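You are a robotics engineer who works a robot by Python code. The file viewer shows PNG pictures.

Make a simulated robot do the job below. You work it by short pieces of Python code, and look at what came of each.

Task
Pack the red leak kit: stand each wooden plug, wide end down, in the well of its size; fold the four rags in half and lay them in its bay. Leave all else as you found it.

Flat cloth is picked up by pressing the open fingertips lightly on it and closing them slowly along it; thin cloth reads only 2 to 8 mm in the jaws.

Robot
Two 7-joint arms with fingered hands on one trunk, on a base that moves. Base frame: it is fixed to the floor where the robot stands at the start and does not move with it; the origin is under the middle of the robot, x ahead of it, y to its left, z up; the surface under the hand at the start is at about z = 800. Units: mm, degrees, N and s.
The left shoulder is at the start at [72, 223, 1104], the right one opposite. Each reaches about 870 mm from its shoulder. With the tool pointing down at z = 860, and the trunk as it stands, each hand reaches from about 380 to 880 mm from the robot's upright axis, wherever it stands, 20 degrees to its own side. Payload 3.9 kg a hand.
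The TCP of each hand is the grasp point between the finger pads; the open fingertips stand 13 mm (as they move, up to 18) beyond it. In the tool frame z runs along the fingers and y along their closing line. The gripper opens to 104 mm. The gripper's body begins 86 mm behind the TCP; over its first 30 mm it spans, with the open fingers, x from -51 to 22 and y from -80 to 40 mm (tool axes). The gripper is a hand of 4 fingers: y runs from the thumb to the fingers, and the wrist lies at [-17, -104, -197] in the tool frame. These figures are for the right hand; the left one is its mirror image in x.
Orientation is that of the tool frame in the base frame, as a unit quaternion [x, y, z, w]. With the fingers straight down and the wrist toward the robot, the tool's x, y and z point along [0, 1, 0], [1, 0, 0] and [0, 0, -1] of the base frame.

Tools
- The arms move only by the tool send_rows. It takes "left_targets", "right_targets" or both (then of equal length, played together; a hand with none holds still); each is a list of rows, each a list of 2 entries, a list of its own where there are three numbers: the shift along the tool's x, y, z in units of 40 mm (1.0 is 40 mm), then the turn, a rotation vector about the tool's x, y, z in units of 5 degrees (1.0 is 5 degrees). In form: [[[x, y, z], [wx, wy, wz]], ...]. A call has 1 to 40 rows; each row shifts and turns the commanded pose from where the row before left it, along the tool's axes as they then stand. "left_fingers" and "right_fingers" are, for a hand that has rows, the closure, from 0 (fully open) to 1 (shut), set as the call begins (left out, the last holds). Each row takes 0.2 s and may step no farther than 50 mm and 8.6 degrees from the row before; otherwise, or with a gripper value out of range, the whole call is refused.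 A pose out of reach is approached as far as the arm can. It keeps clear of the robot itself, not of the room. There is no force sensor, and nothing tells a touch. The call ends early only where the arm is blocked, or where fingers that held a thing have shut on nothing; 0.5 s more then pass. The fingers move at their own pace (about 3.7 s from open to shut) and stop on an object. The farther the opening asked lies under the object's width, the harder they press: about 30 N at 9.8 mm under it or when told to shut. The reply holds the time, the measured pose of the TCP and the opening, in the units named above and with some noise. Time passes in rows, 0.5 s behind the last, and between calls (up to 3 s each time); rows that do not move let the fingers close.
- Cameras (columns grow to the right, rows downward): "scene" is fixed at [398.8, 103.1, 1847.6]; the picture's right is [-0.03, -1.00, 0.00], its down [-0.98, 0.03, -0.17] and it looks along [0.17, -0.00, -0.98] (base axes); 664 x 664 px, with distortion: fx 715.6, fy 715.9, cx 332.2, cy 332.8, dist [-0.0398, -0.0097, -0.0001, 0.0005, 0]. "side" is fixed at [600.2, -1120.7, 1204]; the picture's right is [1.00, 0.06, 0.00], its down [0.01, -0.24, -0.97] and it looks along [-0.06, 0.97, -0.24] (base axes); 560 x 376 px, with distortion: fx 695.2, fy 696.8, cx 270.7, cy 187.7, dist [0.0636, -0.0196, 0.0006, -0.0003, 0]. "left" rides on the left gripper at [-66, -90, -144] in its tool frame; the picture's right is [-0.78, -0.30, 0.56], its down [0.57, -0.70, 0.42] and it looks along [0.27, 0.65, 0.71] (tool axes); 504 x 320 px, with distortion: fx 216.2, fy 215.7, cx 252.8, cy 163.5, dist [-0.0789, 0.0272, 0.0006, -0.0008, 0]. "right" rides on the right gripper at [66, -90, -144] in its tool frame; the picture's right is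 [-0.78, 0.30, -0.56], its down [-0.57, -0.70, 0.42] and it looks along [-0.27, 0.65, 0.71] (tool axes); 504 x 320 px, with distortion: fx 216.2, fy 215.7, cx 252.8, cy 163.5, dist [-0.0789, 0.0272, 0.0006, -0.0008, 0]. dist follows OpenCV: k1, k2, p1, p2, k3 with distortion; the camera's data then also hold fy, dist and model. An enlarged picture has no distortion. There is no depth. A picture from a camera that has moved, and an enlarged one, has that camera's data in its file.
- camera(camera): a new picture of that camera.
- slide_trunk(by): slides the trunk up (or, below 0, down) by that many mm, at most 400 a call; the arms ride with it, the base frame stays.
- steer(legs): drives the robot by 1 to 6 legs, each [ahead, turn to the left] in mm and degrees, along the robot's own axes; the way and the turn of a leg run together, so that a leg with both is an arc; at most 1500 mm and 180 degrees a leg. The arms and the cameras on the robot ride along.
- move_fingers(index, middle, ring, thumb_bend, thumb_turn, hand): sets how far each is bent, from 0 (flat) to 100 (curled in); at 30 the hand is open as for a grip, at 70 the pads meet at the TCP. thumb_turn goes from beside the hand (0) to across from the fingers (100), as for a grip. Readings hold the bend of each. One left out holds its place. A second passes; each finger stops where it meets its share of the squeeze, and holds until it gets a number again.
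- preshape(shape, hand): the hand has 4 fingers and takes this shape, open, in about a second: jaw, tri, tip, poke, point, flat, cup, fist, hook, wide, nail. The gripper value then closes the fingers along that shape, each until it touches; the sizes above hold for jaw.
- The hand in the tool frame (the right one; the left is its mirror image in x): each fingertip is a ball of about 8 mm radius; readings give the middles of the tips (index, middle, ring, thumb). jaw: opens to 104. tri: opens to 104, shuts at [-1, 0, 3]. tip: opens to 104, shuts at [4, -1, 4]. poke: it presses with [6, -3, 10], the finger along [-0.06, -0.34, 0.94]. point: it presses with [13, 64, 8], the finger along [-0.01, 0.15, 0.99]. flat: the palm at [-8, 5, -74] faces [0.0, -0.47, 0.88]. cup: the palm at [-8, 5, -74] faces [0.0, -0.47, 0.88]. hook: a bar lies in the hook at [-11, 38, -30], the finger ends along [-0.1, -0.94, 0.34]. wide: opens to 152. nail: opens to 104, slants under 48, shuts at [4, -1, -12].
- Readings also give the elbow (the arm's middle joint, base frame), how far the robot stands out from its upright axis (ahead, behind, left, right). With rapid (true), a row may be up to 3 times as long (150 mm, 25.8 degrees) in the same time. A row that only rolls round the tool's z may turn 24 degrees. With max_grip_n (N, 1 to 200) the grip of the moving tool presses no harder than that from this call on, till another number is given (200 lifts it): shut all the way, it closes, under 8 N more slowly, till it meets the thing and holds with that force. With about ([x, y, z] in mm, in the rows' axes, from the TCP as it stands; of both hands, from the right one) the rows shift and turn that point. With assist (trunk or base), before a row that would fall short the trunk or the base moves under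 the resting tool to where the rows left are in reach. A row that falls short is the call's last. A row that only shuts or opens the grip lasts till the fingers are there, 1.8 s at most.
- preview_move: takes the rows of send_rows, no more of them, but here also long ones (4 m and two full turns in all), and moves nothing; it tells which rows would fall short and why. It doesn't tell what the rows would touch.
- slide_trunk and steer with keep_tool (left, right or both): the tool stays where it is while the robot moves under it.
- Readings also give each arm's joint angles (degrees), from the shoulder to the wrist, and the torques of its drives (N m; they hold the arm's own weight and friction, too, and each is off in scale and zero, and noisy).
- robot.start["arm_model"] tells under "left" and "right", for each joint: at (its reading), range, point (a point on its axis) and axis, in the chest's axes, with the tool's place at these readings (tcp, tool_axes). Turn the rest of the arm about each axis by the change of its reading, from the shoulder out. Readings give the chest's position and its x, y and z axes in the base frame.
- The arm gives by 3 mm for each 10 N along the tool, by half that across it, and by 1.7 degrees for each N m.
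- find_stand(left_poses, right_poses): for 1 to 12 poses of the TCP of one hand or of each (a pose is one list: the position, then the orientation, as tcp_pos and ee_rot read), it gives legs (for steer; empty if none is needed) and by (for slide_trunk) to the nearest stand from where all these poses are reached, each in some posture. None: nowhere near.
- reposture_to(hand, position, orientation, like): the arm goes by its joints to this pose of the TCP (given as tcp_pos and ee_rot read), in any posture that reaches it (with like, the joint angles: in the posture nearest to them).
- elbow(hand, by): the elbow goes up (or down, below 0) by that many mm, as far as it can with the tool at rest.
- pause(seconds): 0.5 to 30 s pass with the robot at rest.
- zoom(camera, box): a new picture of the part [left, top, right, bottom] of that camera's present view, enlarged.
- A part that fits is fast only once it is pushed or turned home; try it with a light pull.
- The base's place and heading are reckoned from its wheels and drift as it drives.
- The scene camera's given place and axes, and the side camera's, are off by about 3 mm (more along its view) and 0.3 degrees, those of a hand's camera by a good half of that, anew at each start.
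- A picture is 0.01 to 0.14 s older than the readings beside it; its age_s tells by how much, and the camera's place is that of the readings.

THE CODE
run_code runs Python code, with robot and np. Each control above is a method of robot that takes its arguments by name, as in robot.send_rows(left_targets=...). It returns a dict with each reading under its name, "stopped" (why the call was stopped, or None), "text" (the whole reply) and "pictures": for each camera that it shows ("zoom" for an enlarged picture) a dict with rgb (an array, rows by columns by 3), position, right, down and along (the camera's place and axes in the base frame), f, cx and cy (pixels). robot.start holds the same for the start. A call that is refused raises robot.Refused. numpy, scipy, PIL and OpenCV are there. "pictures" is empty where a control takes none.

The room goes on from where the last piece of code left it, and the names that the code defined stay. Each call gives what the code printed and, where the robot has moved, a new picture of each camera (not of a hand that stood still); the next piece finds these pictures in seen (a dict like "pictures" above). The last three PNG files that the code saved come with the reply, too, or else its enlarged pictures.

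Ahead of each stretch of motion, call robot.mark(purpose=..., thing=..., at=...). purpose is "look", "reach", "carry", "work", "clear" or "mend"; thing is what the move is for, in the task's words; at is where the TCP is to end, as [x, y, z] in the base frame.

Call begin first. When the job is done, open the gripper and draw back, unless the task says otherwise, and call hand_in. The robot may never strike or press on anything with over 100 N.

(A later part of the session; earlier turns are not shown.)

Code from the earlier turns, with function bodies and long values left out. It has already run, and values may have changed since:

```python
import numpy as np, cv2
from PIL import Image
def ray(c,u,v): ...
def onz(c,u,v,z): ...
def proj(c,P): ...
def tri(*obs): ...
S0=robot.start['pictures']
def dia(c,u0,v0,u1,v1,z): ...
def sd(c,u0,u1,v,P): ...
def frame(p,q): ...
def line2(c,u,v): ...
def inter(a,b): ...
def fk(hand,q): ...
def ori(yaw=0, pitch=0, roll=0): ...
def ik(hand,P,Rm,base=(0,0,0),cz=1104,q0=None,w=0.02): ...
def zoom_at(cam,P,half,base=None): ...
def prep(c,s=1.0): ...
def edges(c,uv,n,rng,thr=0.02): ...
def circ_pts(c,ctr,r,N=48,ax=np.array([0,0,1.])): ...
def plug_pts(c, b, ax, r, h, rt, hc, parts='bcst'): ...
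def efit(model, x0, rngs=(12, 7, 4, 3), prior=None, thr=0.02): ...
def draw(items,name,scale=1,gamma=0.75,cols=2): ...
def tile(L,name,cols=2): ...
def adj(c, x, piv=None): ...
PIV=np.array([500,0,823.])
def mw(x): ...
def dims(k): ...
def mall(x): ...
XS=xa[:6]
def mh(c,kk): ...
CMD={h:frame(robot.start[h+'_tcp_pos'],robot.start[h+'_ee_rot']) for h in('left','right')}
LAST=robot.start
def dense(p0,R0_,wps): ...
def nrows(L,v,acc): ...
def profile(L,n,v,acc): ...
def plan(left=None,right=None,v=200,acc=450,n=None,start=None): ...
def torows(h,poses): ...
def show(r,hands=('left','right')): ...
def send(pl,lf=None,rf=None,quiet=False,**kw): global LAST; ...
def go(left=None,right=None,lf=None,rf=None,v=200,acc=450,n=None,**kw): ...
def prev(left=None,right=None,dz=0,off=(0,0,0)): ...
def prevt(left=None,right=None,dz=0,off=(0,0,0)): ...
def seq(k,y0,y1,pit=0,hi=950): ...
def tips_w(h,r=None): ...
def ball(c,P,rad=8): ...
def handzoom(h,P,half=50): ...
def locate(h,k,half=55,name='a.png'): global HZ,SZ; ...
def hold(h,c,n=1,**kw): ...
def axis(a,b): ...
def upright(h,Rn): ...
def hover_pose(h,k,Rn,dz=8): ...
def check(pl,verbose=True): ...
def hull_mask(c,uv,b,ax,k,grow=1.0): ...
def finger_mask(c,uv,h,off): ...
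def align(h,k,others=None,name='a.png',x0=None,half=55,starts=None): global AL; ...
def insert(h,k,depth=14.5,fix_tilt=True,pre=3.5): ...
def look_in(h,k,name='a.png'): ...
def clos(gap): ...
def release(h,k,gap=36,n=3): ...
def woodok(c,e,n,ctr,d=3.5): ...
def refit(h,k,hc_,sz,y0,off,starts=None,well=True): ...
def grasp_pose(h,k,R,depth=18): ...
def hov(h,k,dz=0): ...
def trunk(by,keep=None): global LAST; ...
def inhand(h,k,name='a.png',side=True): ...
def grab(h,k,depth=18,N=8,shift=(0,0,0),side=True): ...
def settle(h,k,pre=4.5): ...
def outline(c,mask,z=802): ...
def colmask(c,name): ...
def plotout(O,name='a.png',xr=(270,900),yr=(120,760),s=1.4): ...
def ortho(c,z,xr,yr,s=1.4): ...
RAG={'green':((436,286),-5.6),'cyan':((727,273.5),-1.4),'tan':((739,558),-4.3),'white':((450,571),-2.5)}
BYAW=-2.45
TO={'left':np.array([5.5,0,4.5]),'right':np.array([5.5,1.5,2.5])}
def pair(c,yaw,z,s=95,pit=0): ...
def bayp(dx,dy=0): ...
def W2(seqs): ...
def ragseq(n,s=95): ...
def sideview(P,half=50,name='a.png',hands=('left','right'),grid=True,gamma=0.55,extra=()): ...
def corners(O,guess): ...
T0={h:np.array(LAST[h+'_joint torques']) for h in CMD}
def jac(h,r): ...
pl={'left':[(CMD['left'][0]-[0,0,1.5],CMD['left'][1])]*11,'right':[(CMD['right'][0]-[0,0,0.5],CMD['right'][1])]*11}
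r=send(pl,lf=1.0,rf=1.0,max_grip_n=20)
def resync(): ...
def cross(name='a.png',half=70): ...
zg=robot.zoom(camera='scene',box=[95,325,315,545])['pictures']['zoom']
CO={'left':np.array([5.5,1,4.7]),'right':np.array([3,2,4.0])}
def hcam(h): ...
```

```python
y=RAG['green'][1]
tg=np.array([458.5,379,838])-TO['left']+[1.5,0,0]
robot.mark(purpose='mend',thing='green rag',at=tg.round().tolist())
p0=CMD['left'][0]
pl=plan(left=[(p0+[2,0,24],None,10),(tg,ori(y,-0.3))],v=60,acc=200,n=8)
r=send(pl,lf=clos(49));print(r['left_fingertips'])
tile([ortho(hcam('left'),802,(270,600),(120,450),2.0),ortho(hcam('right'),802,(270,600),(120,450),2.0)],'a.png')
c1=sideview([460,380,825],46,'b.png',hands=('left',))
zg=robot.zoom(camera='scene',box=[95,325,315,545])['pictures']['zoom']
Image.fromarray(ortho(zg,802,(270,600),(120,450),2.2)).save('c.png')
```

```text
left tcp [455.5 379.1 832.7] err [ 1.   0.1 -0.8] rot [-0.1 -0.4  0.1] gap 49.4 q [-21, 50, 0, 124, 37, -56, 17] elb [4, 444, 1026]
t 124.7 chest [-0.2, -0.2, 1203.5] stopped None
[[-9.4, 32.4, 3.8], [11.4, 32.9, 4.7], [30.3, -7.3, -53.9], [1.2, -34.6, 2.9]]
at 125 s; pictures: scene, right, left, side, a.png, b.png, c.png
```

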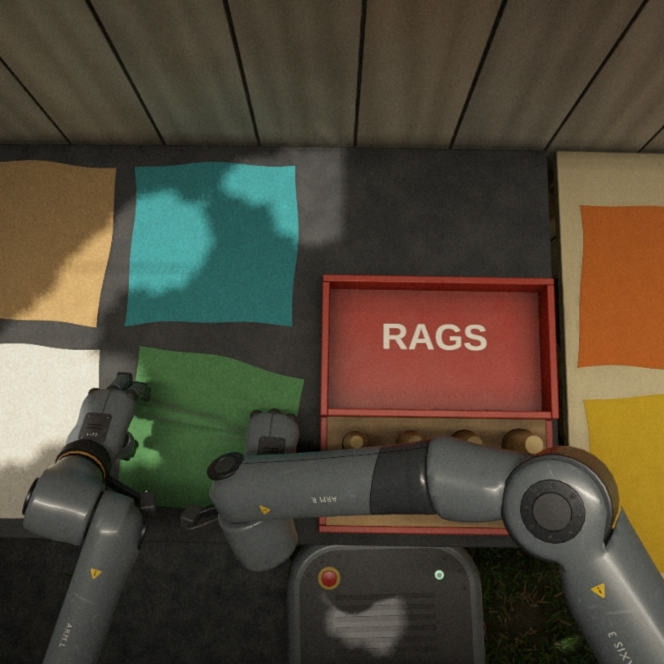

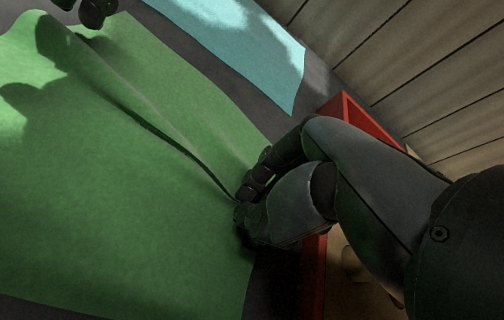

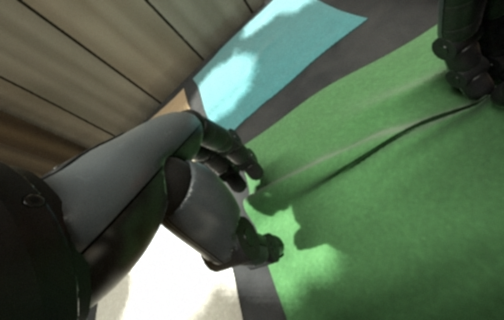

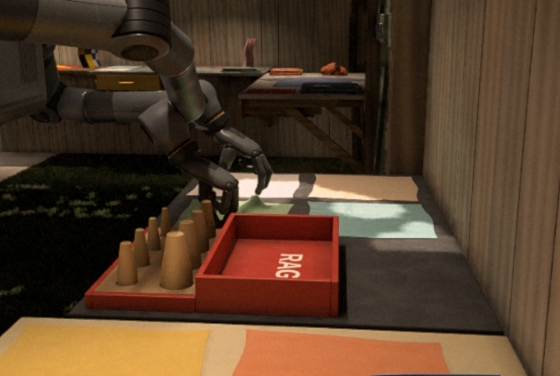

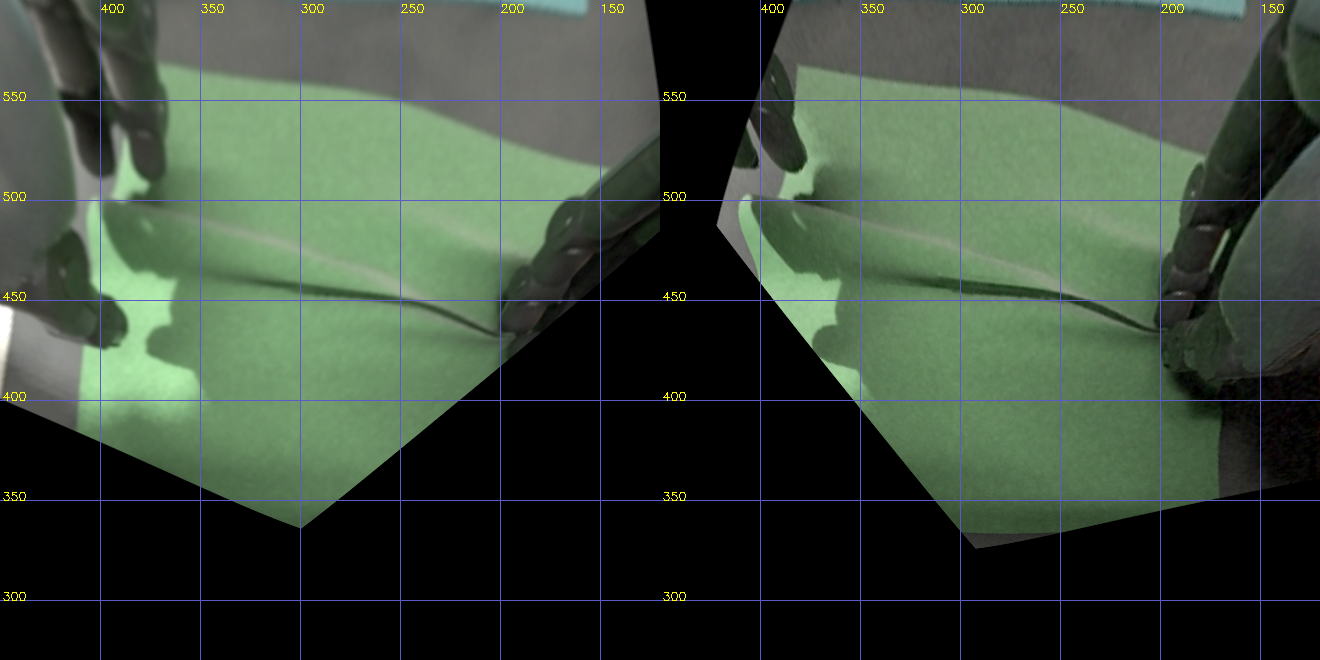

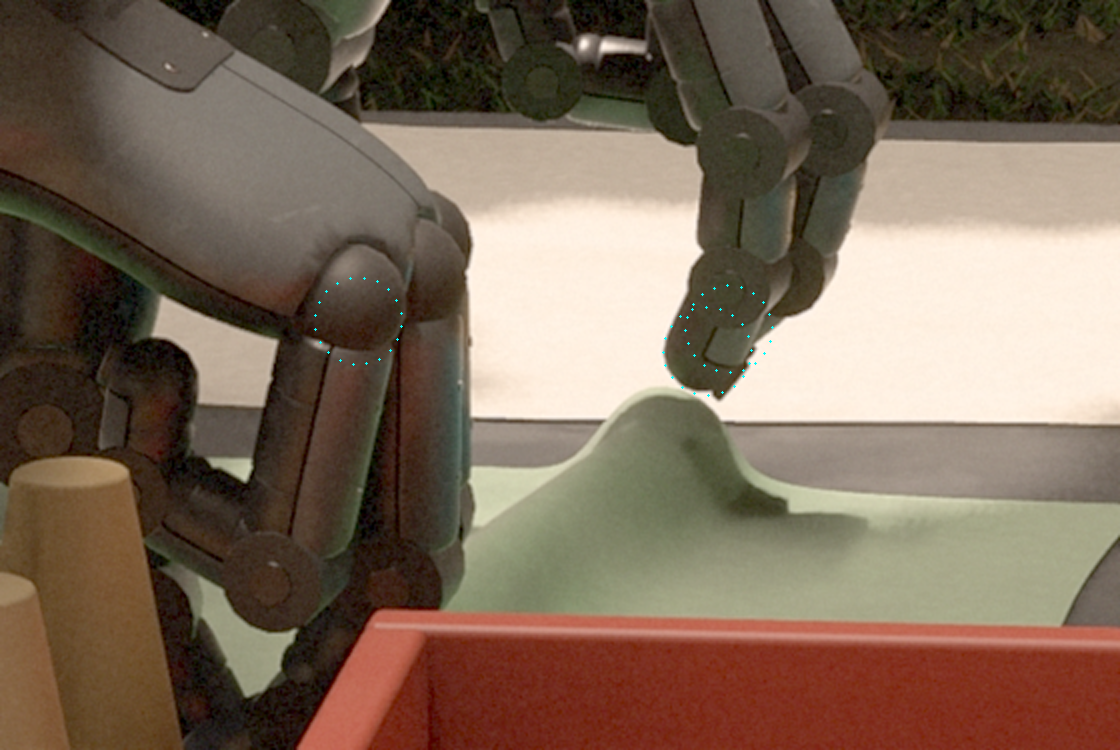

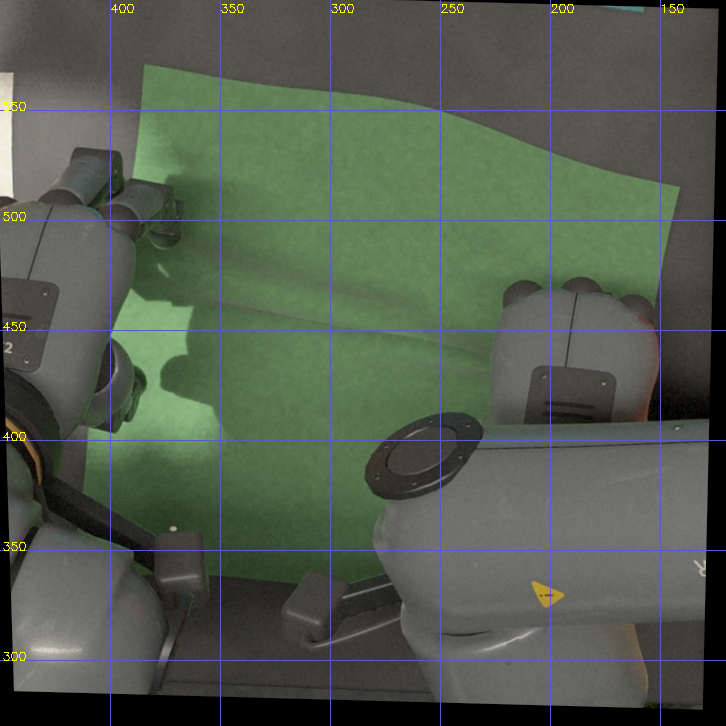

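```python
tg=np.array([459.5,374.5,810.8])-TO['left']
robot.mark(purpose='mend',thing='green rag',at=tg.round().tolist())
r=go(left=[(tg,ori(y,-0.7))],v=50,acc=150);print(r['left_fingertips'],r['left_joint torques'],T0['left'].tolist())
def send_soft(pl,**kw):
    try: return send(pl,**kw)
    except RuntimeError:
        resync();return LAST
r=send_soft({'left':[CMD['left']]*11},lf=1.0,max_grip_n=20);print(r['left_fingertips'])
cross()
tile([ortho(hcam('left'),802,(270,600),(120,450),2.0),ortho(hcam('right'),802,(270,600),(120,450),2.0)],'b.png')
```

```text
left tcp [455.3 375.2 807.7] err [1.3 0.7 1.4] rot [-0.1 -0.5  0.2] gap 49.8 q [-20, 48, -4, 121, 34, -54, 17] elb [5, 436, 1017]
t 126.2 chest [-0.7, -0.4, 1203.6] stopped None
[[-9.4, 32.4, 3.8], [11.3, 31.8, 4.3], [30.3, -7.3, -53.9], [-0.2, -34.0, 3.8]] [1.95, 7.98, 4.33, 7.09, -0.19, 0.21, 0.04] [2.84, 9.28, 6.83, 7.57, -0.61, 0.43, 0.03]
left tcp [454.2 375.  808.1] err [0.2 0.5 1.8] rot [ 0.  -0.3  0.1] gap 2.8 q [-20, 49, -4, 121, 34, -54, 17] elb [5, 437, 1017]
t 130.9 chest [-1.1, -0.7, 1203.7] stopped None
[[-8.5, 13.9, 1.9], [11.1, 3.0, 4.0], [30.5, -4.1, -64.0], [-1.5, -5.4, 1.8]]
at 131 s; pictures: scene, left, side, a.png, b.png
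```

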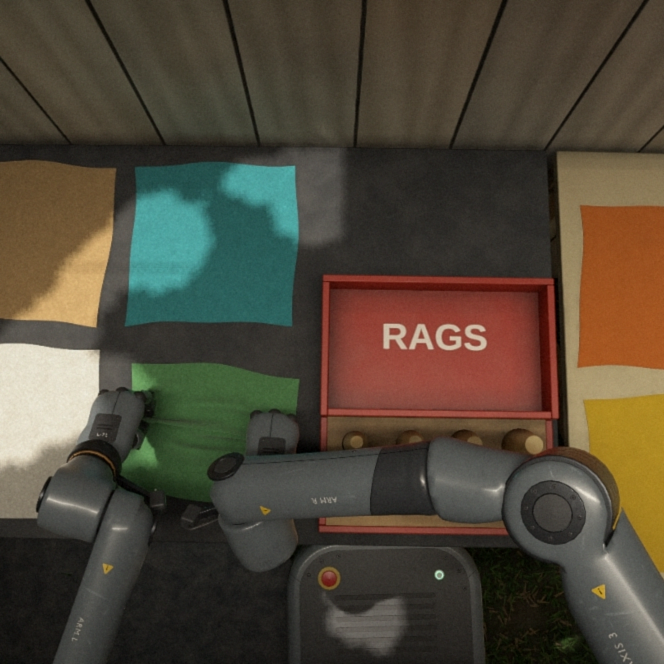

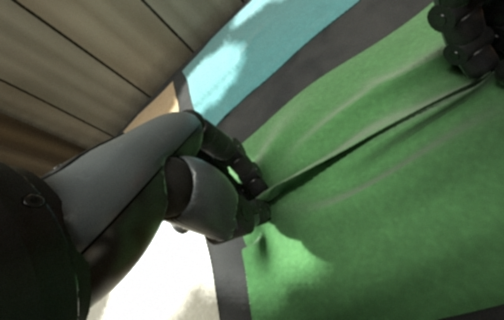

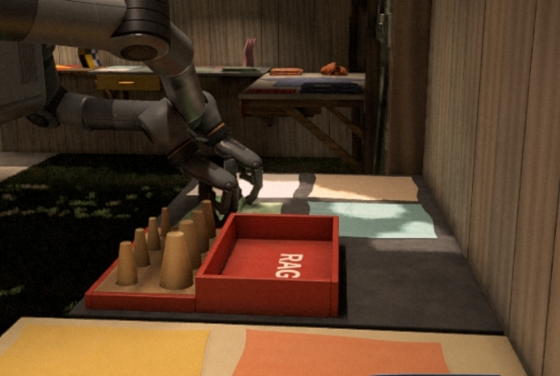

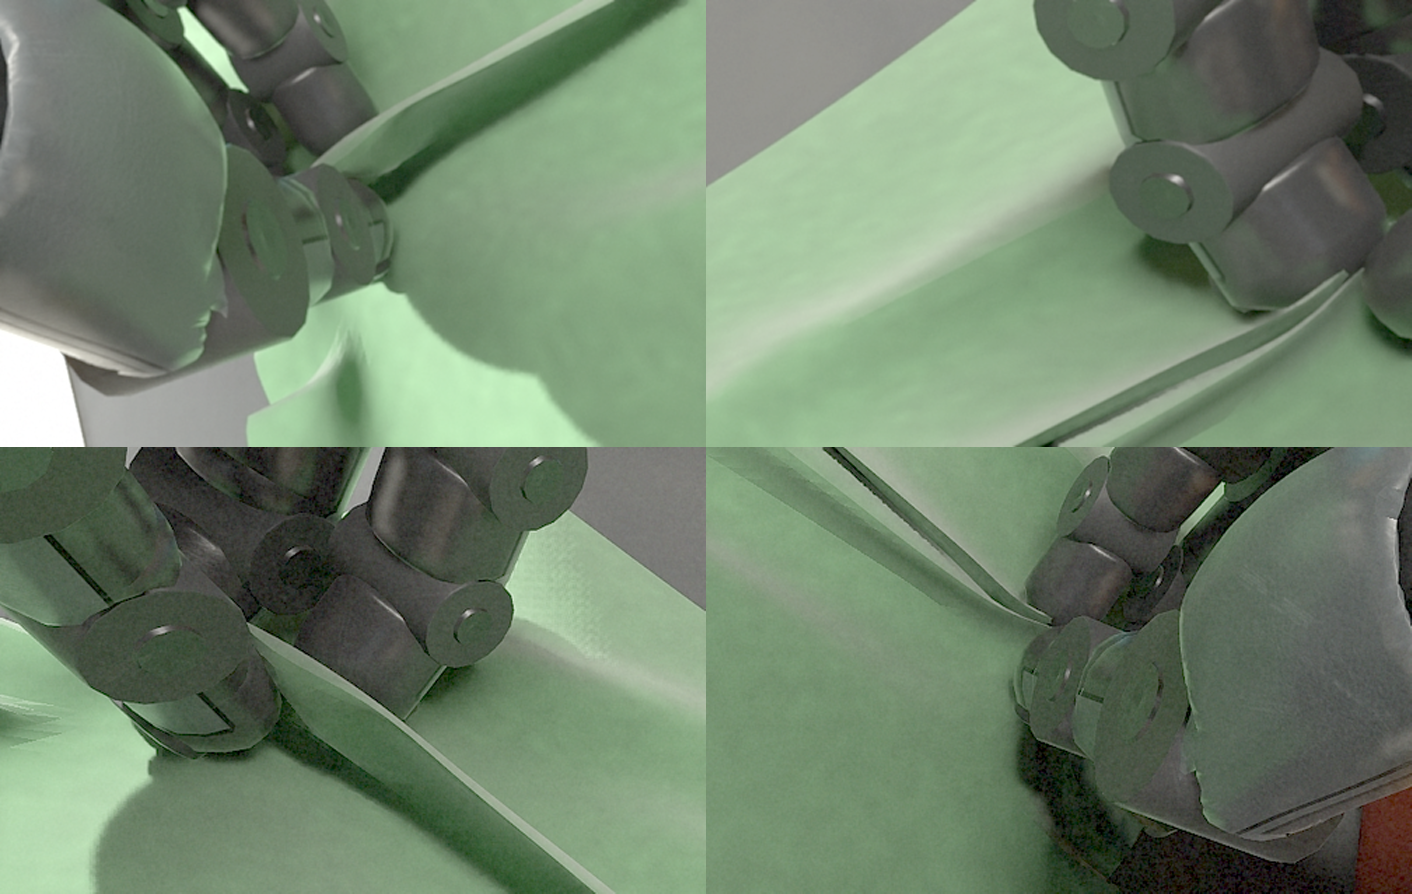

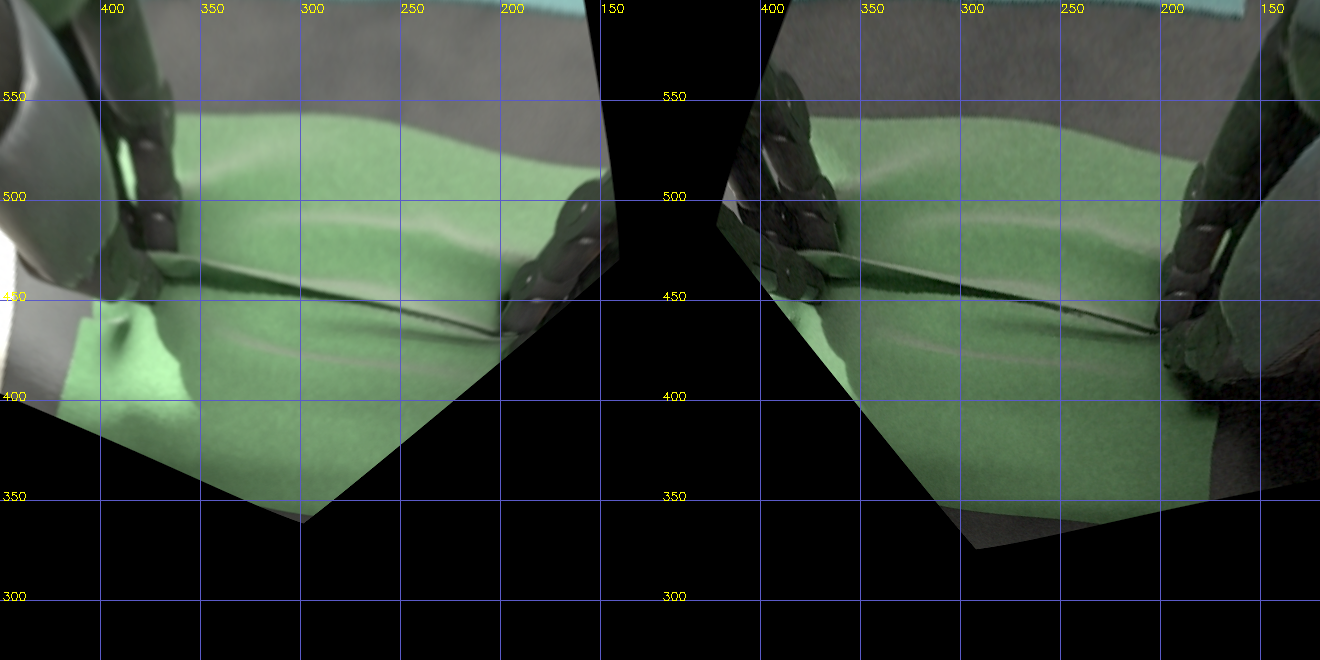

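```python
SP=93
cm=(CMD['left'][0]+TO['left']+CMD['right'][0]+TO['right'])/2
w=W2([(cm[:2]+[2,0],-7,900,50,dict(s=SP)),((520,270),BYAW,975,0,dict(s=SP))])
pl=plan(left=w['left'],right=w['right'],v=110,acc=200)
if check(pl):
    robot.mark(purpose='work',thing='green rag',at=w['right'][-1][0].round().tolist())
    r=send_soft(pl);print(r['left_fingertips'],r['right_fingertips'])
    c1=sideview([520,270,905],85,'a.png',hands=())
```

```text
left tcp [518.8 363.6 969. ] err [ 0.3  0.7 -1.5] rot [ 0.1 -0.1  0. ] gap 1.0 q [-2, 60, 2, 126, 48, -74, 28] elb [92, 473, 1058]
right tcp [512.9 177.1 970.8] err [-0.3  1.5 -1.2] rot [ 0.2  0.1 -0.1] gap 0.4 q [103, 15, -89, 78, -112, 74, -87] elb [370, -158, 1279]
t 133.8 chest [0.0, 0.4, 1203.6] stopped None
[[-7.8, 15.4, 3.2], [10.9, 0.2, 4.1], [30.5, -4.1, -64.0], [-2.7, 0.3, 0.6]] [[8.4, 9.5, 3.4], [-11.0, 0.6, 4.4], [-30.3, -4.1, -65.0], [1.6, -6.1, 0.7]]
at 134 s; pictures: scene, right, left, side, a.png
```

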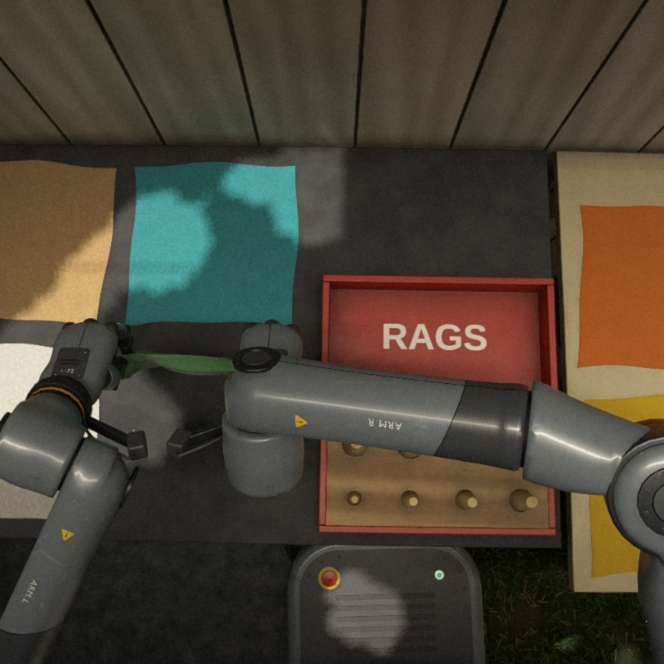

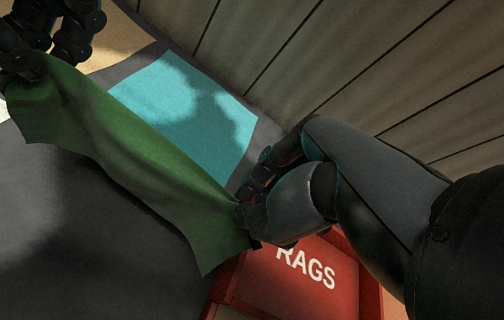

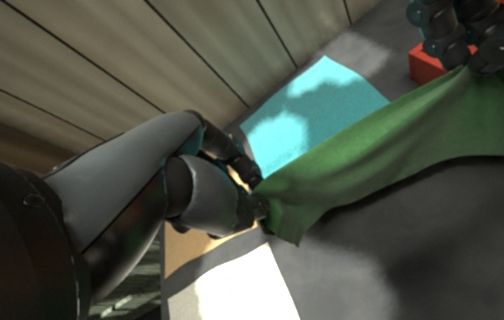

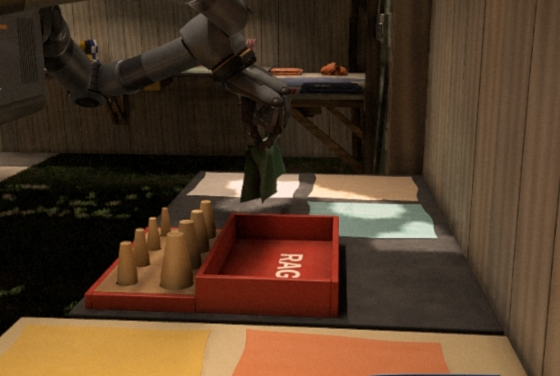

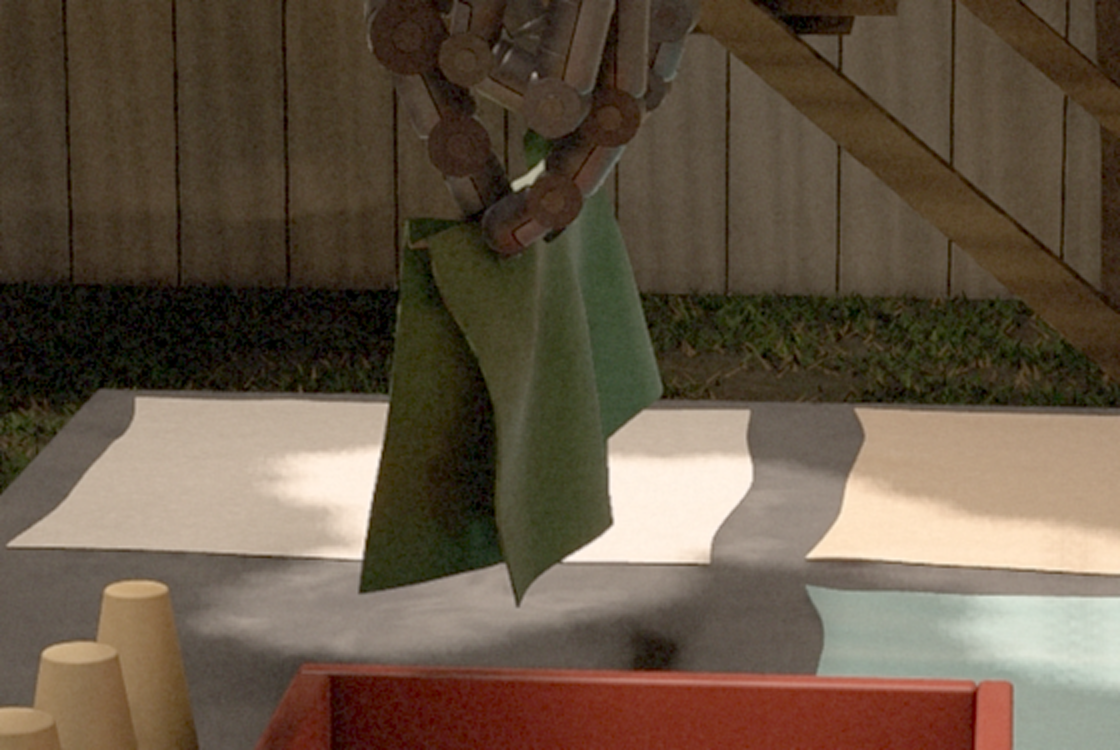

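```python
def gam(c,g=0.55,s=1): 
    im=np.clip((c['rgb']/255)**g*255,0,255).astype(np.uint8)
    return cv2.resize(im,None,fx=s,fy=s,interpolation=cv2.INTER_CUBIC) if s!=1 else im
a=robot.zoom(camera='left',box=[230,50,504,270])['pictures']['zoom'];b=robot.zoom(camera='right',box=[0,40,300,290])['pictures']['zoom']
tile([gam(a,s=1.6),gam(b,s=1.6)],'a.png')
cr=hcam('right')
print('near-right corner',tri((cr,202,277),(c1,360/2,592/2)))
```

```text
near-right corner (array([472.4, 156.3, 864.7]), [0.1, 0.1])
at 135 s; pictures: a.png
```

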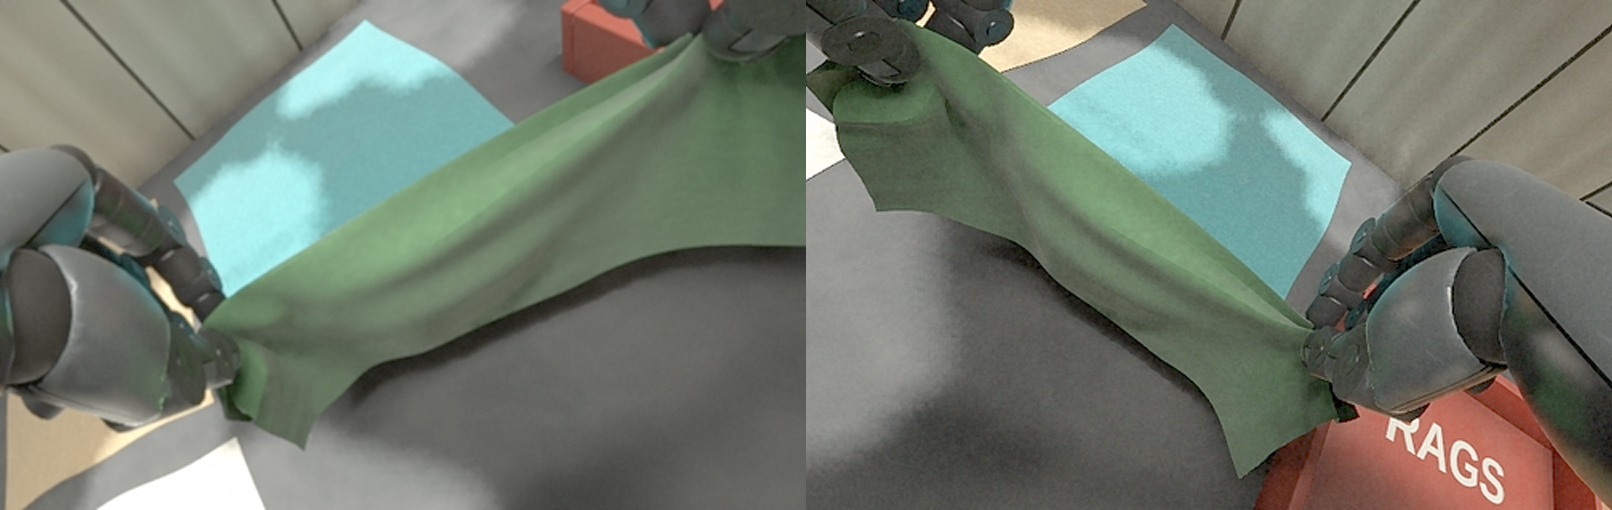

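```python
def layseq(s,zf=829,pit=8,dxf=-36):
    o=lambda p:dict(s=s,pit=p)
    return [(bayp(150,150),BYAW,988,70,o(pit)),(bayp(158,0),BYAW,975,35,o(pit)),(bayp(150),BYAW,922,25,o(pit)),(bayp(95),BYAW,893,25,o(pit)),(bayp(45),BYAW,873,25,o(pit*0.7)),(bayp(0),BYAW,zf+13,20,o(pit*0.4)),(bayp(dxf),BYAW,zf,0,o(2))]
def plan_var(w,speeds,acc=350):
    # two-handed path with a speed per leg
    D={h:dense(*CMD[h],w[h]) for h in w};S=D['right'][2].times;s=D['right'][0]
    vmax=np.array([speeds[min(np.searchsorted(S,t,side='right')-1,len(speeds)-1)] for t in s],float);vmax[0]=vmax[-1]=12;ds=s[1]-s[0]
    for i in range(1,len(s)): vmax[i]=min(vmax[i],np.sqrt(vmax[i-1]**2+2*acc*ds))
    for i in range(len(s)-2,-1,-1): vmax[i]=min(vmax[i],np.sqrt(vmax[i+1]**2+2*acc*ds))
    t=np.r_[0,np.cumsum(ds/((vmax[1:]+vmax[:-1])/2))];N=int(np.ceil(t[-1]/0.2));sr=np.interp(np.arange(1,N+1)*t[-1]/N,t,s)
    out={}
    for h,(sh,X,sl) in D.items():
        si=np.interp(sr,S,sl.times)
        out[h]=[(np.array([np.interp(q,sh,X[:,j]) for j in range(3)]),sl(min(q,sl.times[-1])).as_matrix()) for q in si]
    return out
TO['right']=np.array([4.5,1.5,2.5]);TO['left']=np.array([6,-1,4.5])
w=W2(layseq(SP));pl=plan_var(w,[170,150,110,100,100,90,70])
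print(len(pl['left']),np.round([np.linalg.norm(a[0]-b[0]) for a,b in zip(pl['left'],pl['right'])]))
if check(pl):
    robot.mark(purpose='carry',thing='green rag',at=w['right'][-1][0].round().tolist())
    r=send_soft(pl);print(r['left_fingertips'],r['right_fingertips'])
    tile([gam(robot.camera(camera=h_)['pictures'][h_],s=1.5) for h_ in('left','right')],'a.png')
    zb=robot.zoom(camera='scene',box=[310,225,570,485])['pictures']['zoom']
    Image.fromarray(ortho(zb,810,(430,680),(-230,130),2.5)).save('b.png')
```

```text
29 [187. 188. 188. 188. 188. 188. 188. 188. 188. 188. 188. 188. 188. 188.
 188. 188. 188. 188. 188. 188. 188. 188. 188. 188. 188. 188. 188. 188.
 188.]
left tcp [514.7  44.  822.6] err [ 0.9  0.2 -1.9] rot [-0. -0.  0.] gap 1.0 q [20, 30, -54, 112, 0, -78, 63] elb [194, 338, 964]
right tcp [ 506.7 -143.8  825.5] err [-0.7  0.8 -1. ] rot [ 0.3 -0.   0. ] gap 0.4 q [79, 64, -101, 114, -145, 55, -84] elb [305, -413, 1230]
t 141.5 chest [0.2, -0.1, 1203.4] stopped None
[[-7.8, 15.4, 3.2], [10.9, 0.2, 4.1], [30.5, -4.1, -64.0], [-2.7, 0.3, 0.6]] [[8.4, 9.5, 3.4], [-11.0, 0.6, 4.4], [-30.3, -4.1, -65.0], [1.6, -6.1, 0.7]]
at 141 s; pictures: scene, right, left, side, a.png, b.png
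```

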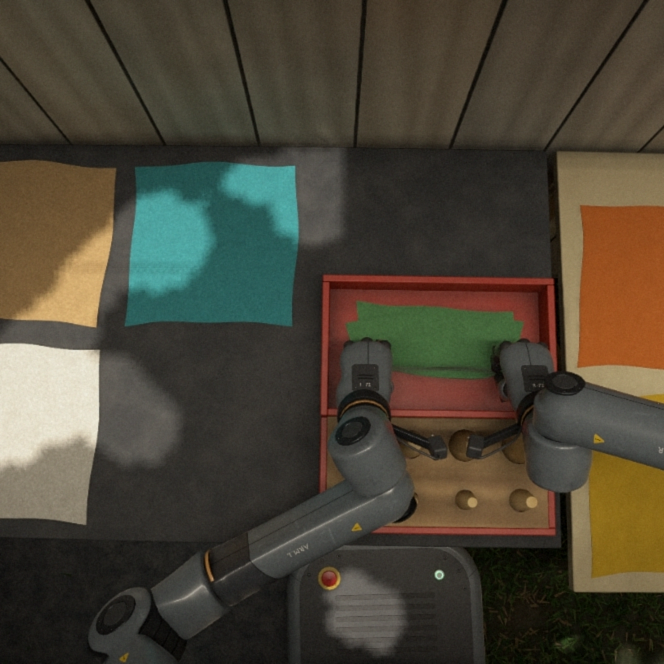

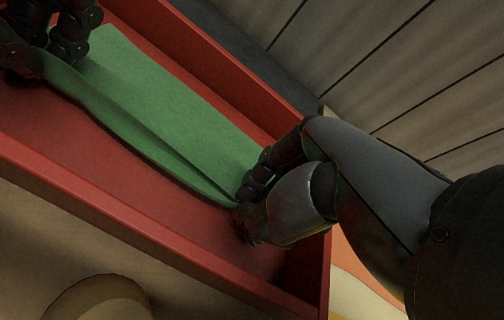

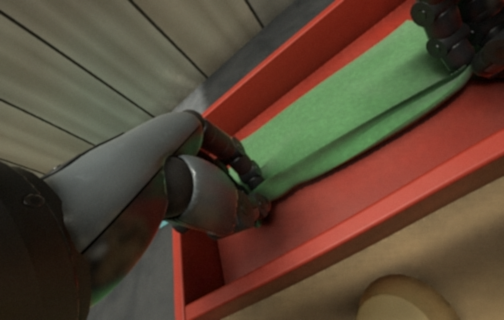

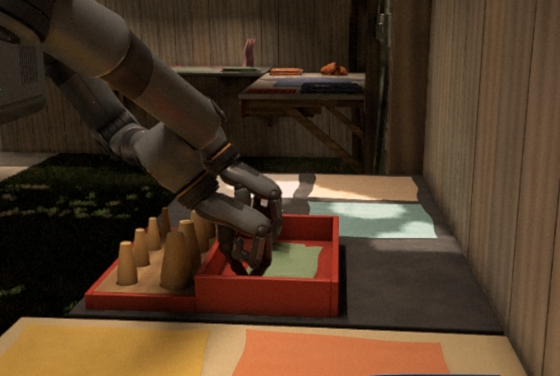

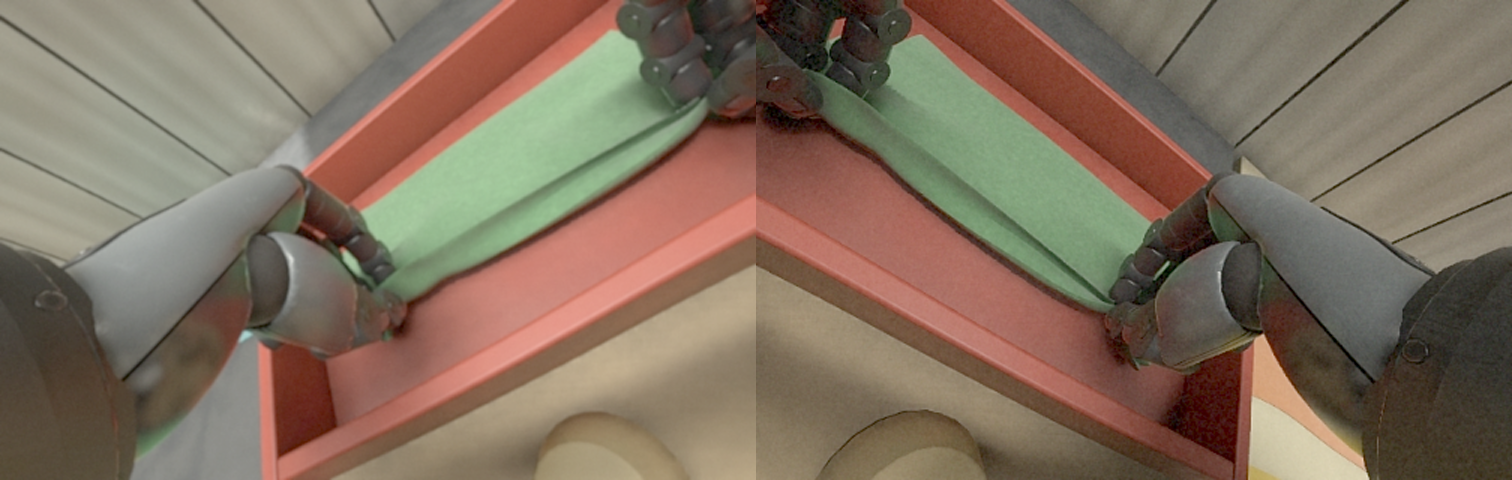

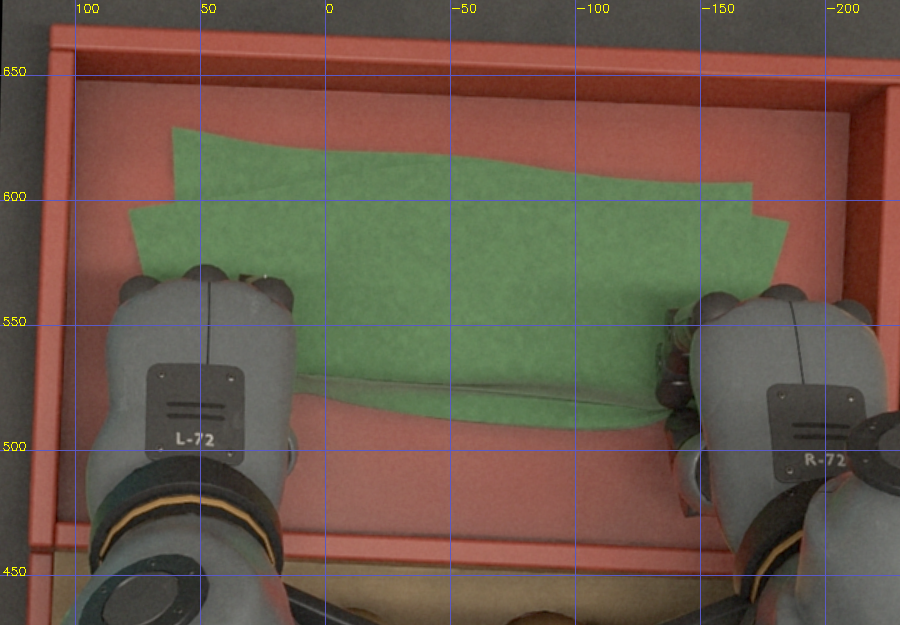

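```python
def bayview(name='b.png',z=810,s=2.5):
    global zb
    zb=robot.zoom(camera='scene',box=[310,225,570,485])['pictures']['zoom']
    Image.fromarray(ortho(zb,z,(430,680),(-230,130),s)).save(name)
robot.mark(purpose='clear',thing='green rag',at=CMD['right'][0].round().tolist())
r=send_soft({h:[CMD[h]]*1 for h in CMD},lf=clos(36),rf=clos(36));print(r['left_fingertips'],r['right_fingertips'])
cross(half=85);bayview()
```

```text
left tcp [514.9  44.3 823. ] err [ 1.1  0.5 -1.5] rot [-0. -0.  0.] gap 37.4 q [20, 30, -54, 112, 0, -78, 63] elb [194, 338, 965]
right tcp [ 506.9 -143.9  825.4] err [-0.5  0.7 -1.1] rot [0.2 0.1 0. ] gap 37.0 q [79, 64, -101, 114, -145, 55, -84] elb [305, -413, 1230]
t 142.6 chest [0.2, -0.0, 1203.4] stopped None
[[-8.8, 26.5, 3.6], [11.0, 26.7, 4.4], [30.3, -7.6, -54.4], [0.3, -28.0, 2.6]] [[8.5, 27.5, 3.8], [-10.7, 26.4, 4.5], [-29.9, -6.9, -54.2], [0.6, -28.1, 2.2]]
at 143 s; pictures: scene, right, left, side, a.png, b.png
```

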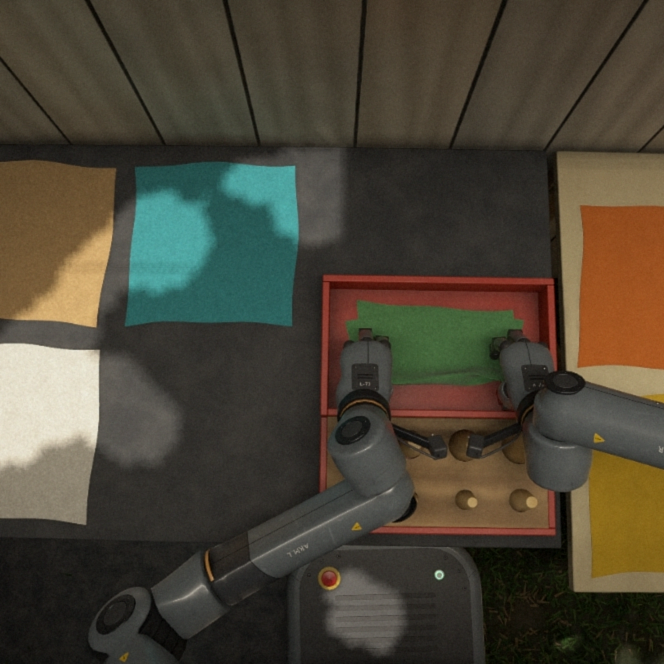

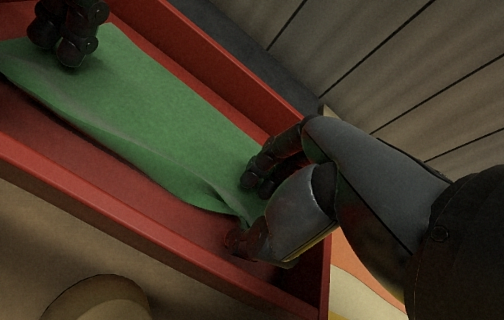

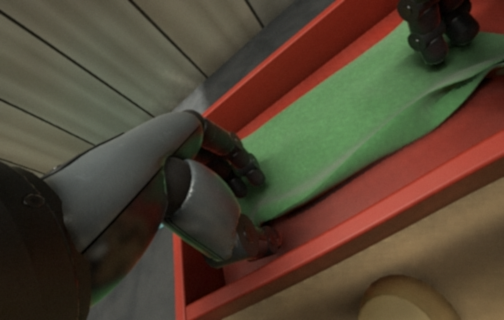

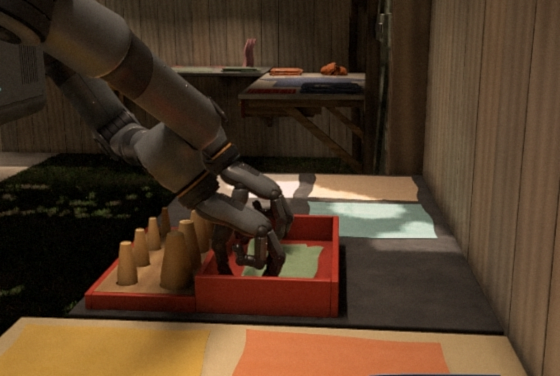

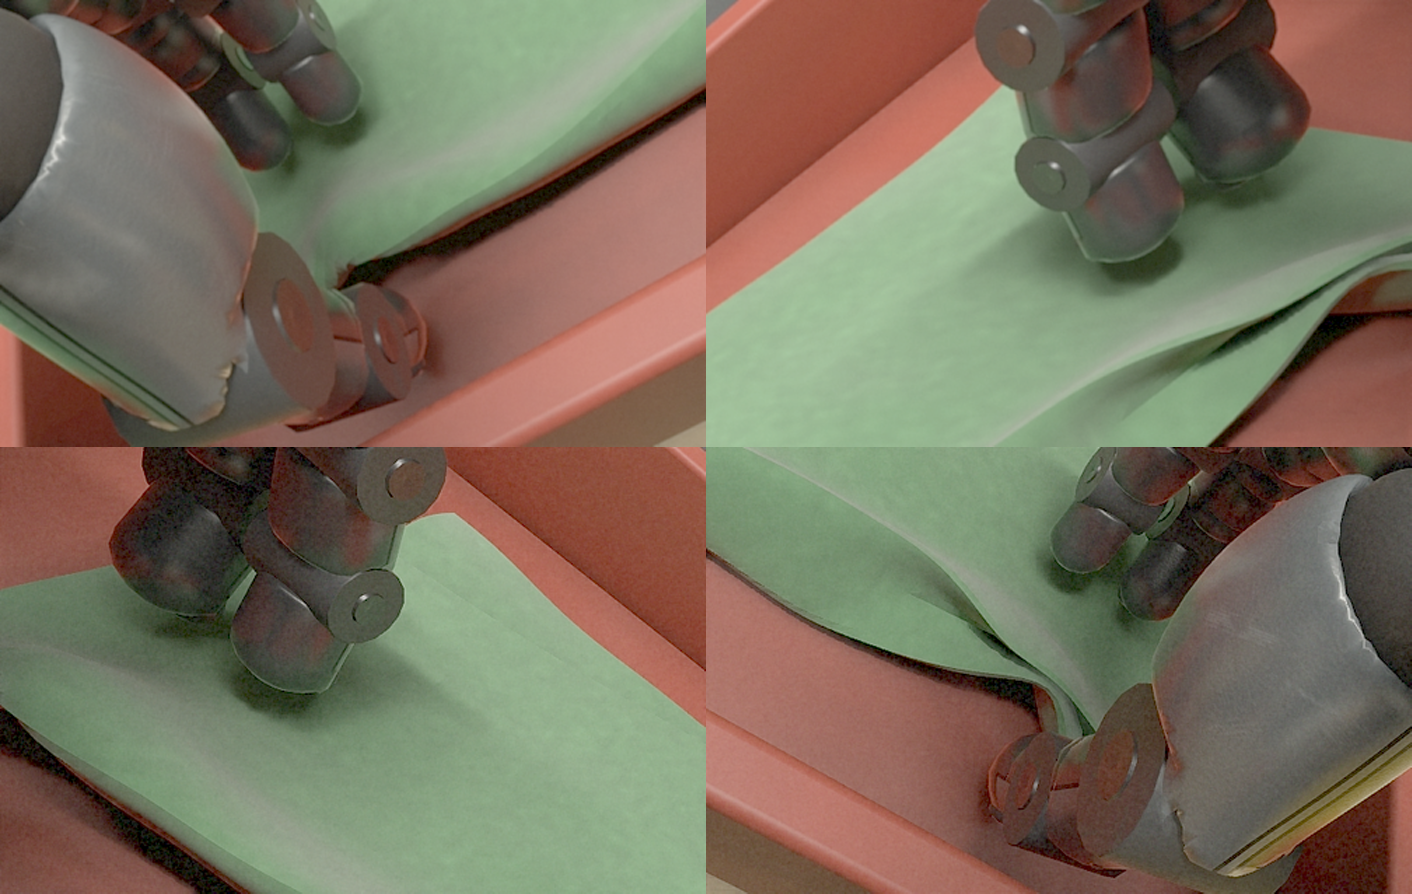

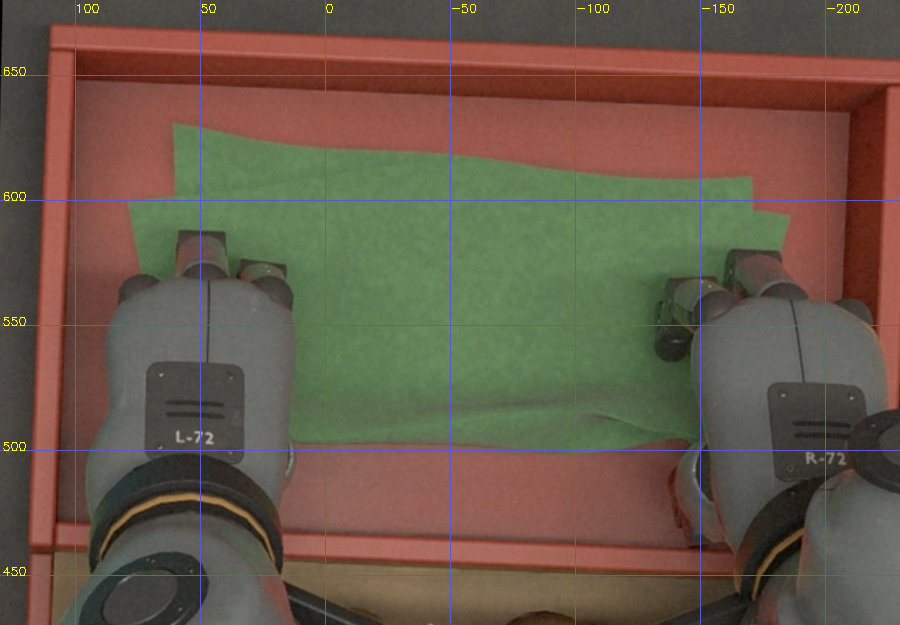

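```python
sb=adj(zoom_at('side',[600,20,815],46,S0['side']),XS,PIV)
zs=zoom_at('scene',[610,40,810],55,S0['scene'])
tile([gam(sb,s=2)],'a.png');tile([gam(zs,g=0.8)],'b.png')
print(proj(sb,[[630,61,810],[599,78,810]])*2,proj(zs,[[630,61,810],[599,78,810]]))
```

```text
[[738.4 318.5]
 [528.1 279.3]] [[243.5 254.9]
 [178.3 380.3]]
at 143 s; pictures: a.png, b.png
```

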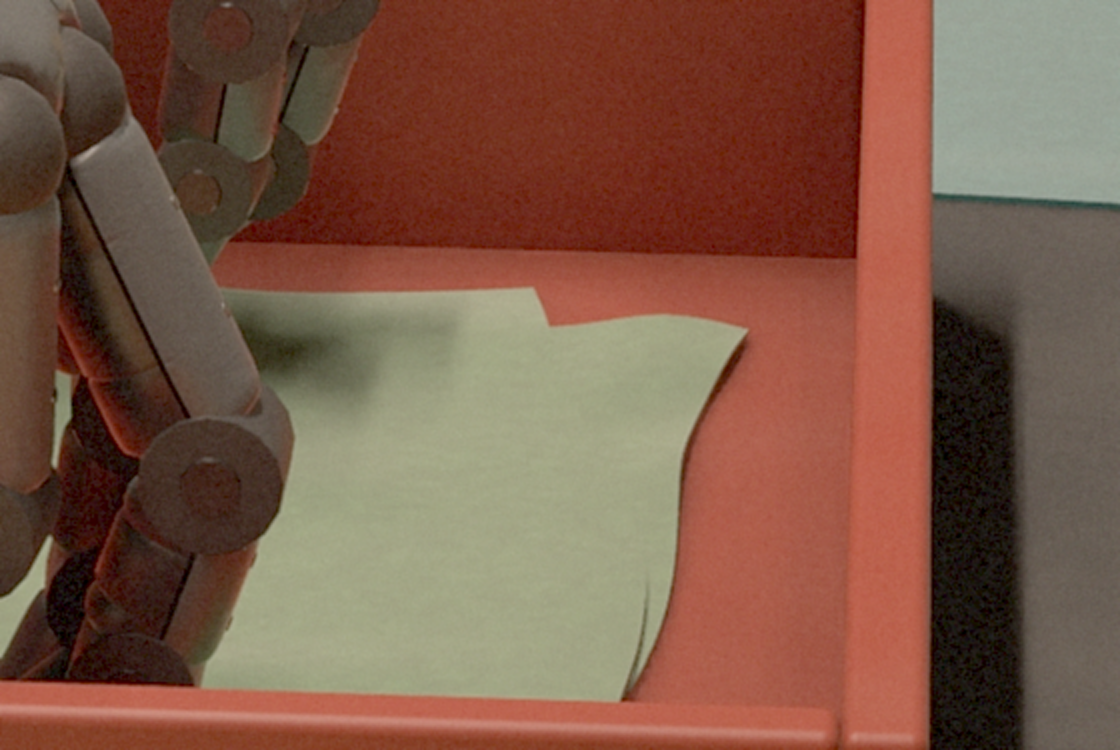

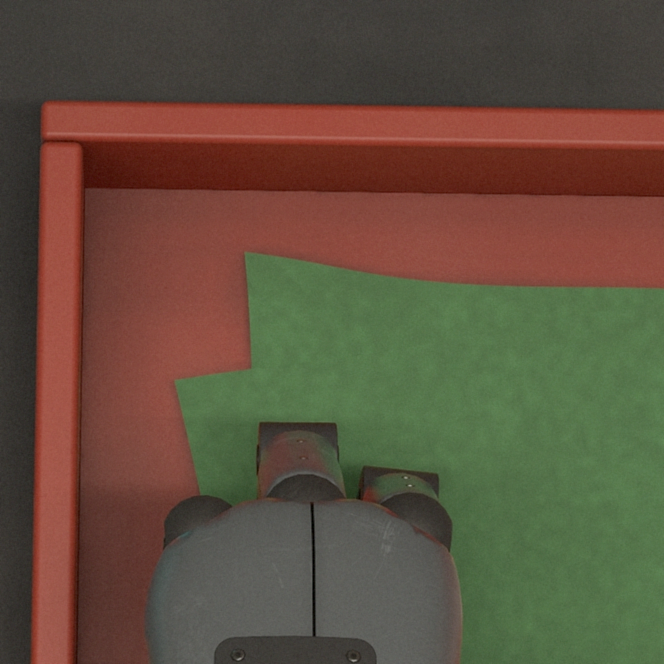

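```python
def enh(c,s=1,sig=25,k=6):
    f=cv2.GaussianBlur(np.log(c['rgb'].astype(np.float32).sum(2)+20),(0,0),1.3);d=f-cv2.GaussianBlur(f,(0,0),sig)
    im=np.clip(128+d*k*255,0,255).astype(np.uint8);im=np.dstack([im]*3)
    return cv2.resize(im,None,fx=s,fy=s,interpolation=cv2.INTER_CUBIC) if s!=1 else im
zs2=zoom_at('scene',[600,-140,810],55,S0['scene'])
tile([enh(zs,sig=10),enh(zs2,sig=10)],'a.png')
```

```text
at 143 s; pictures: a.png
```

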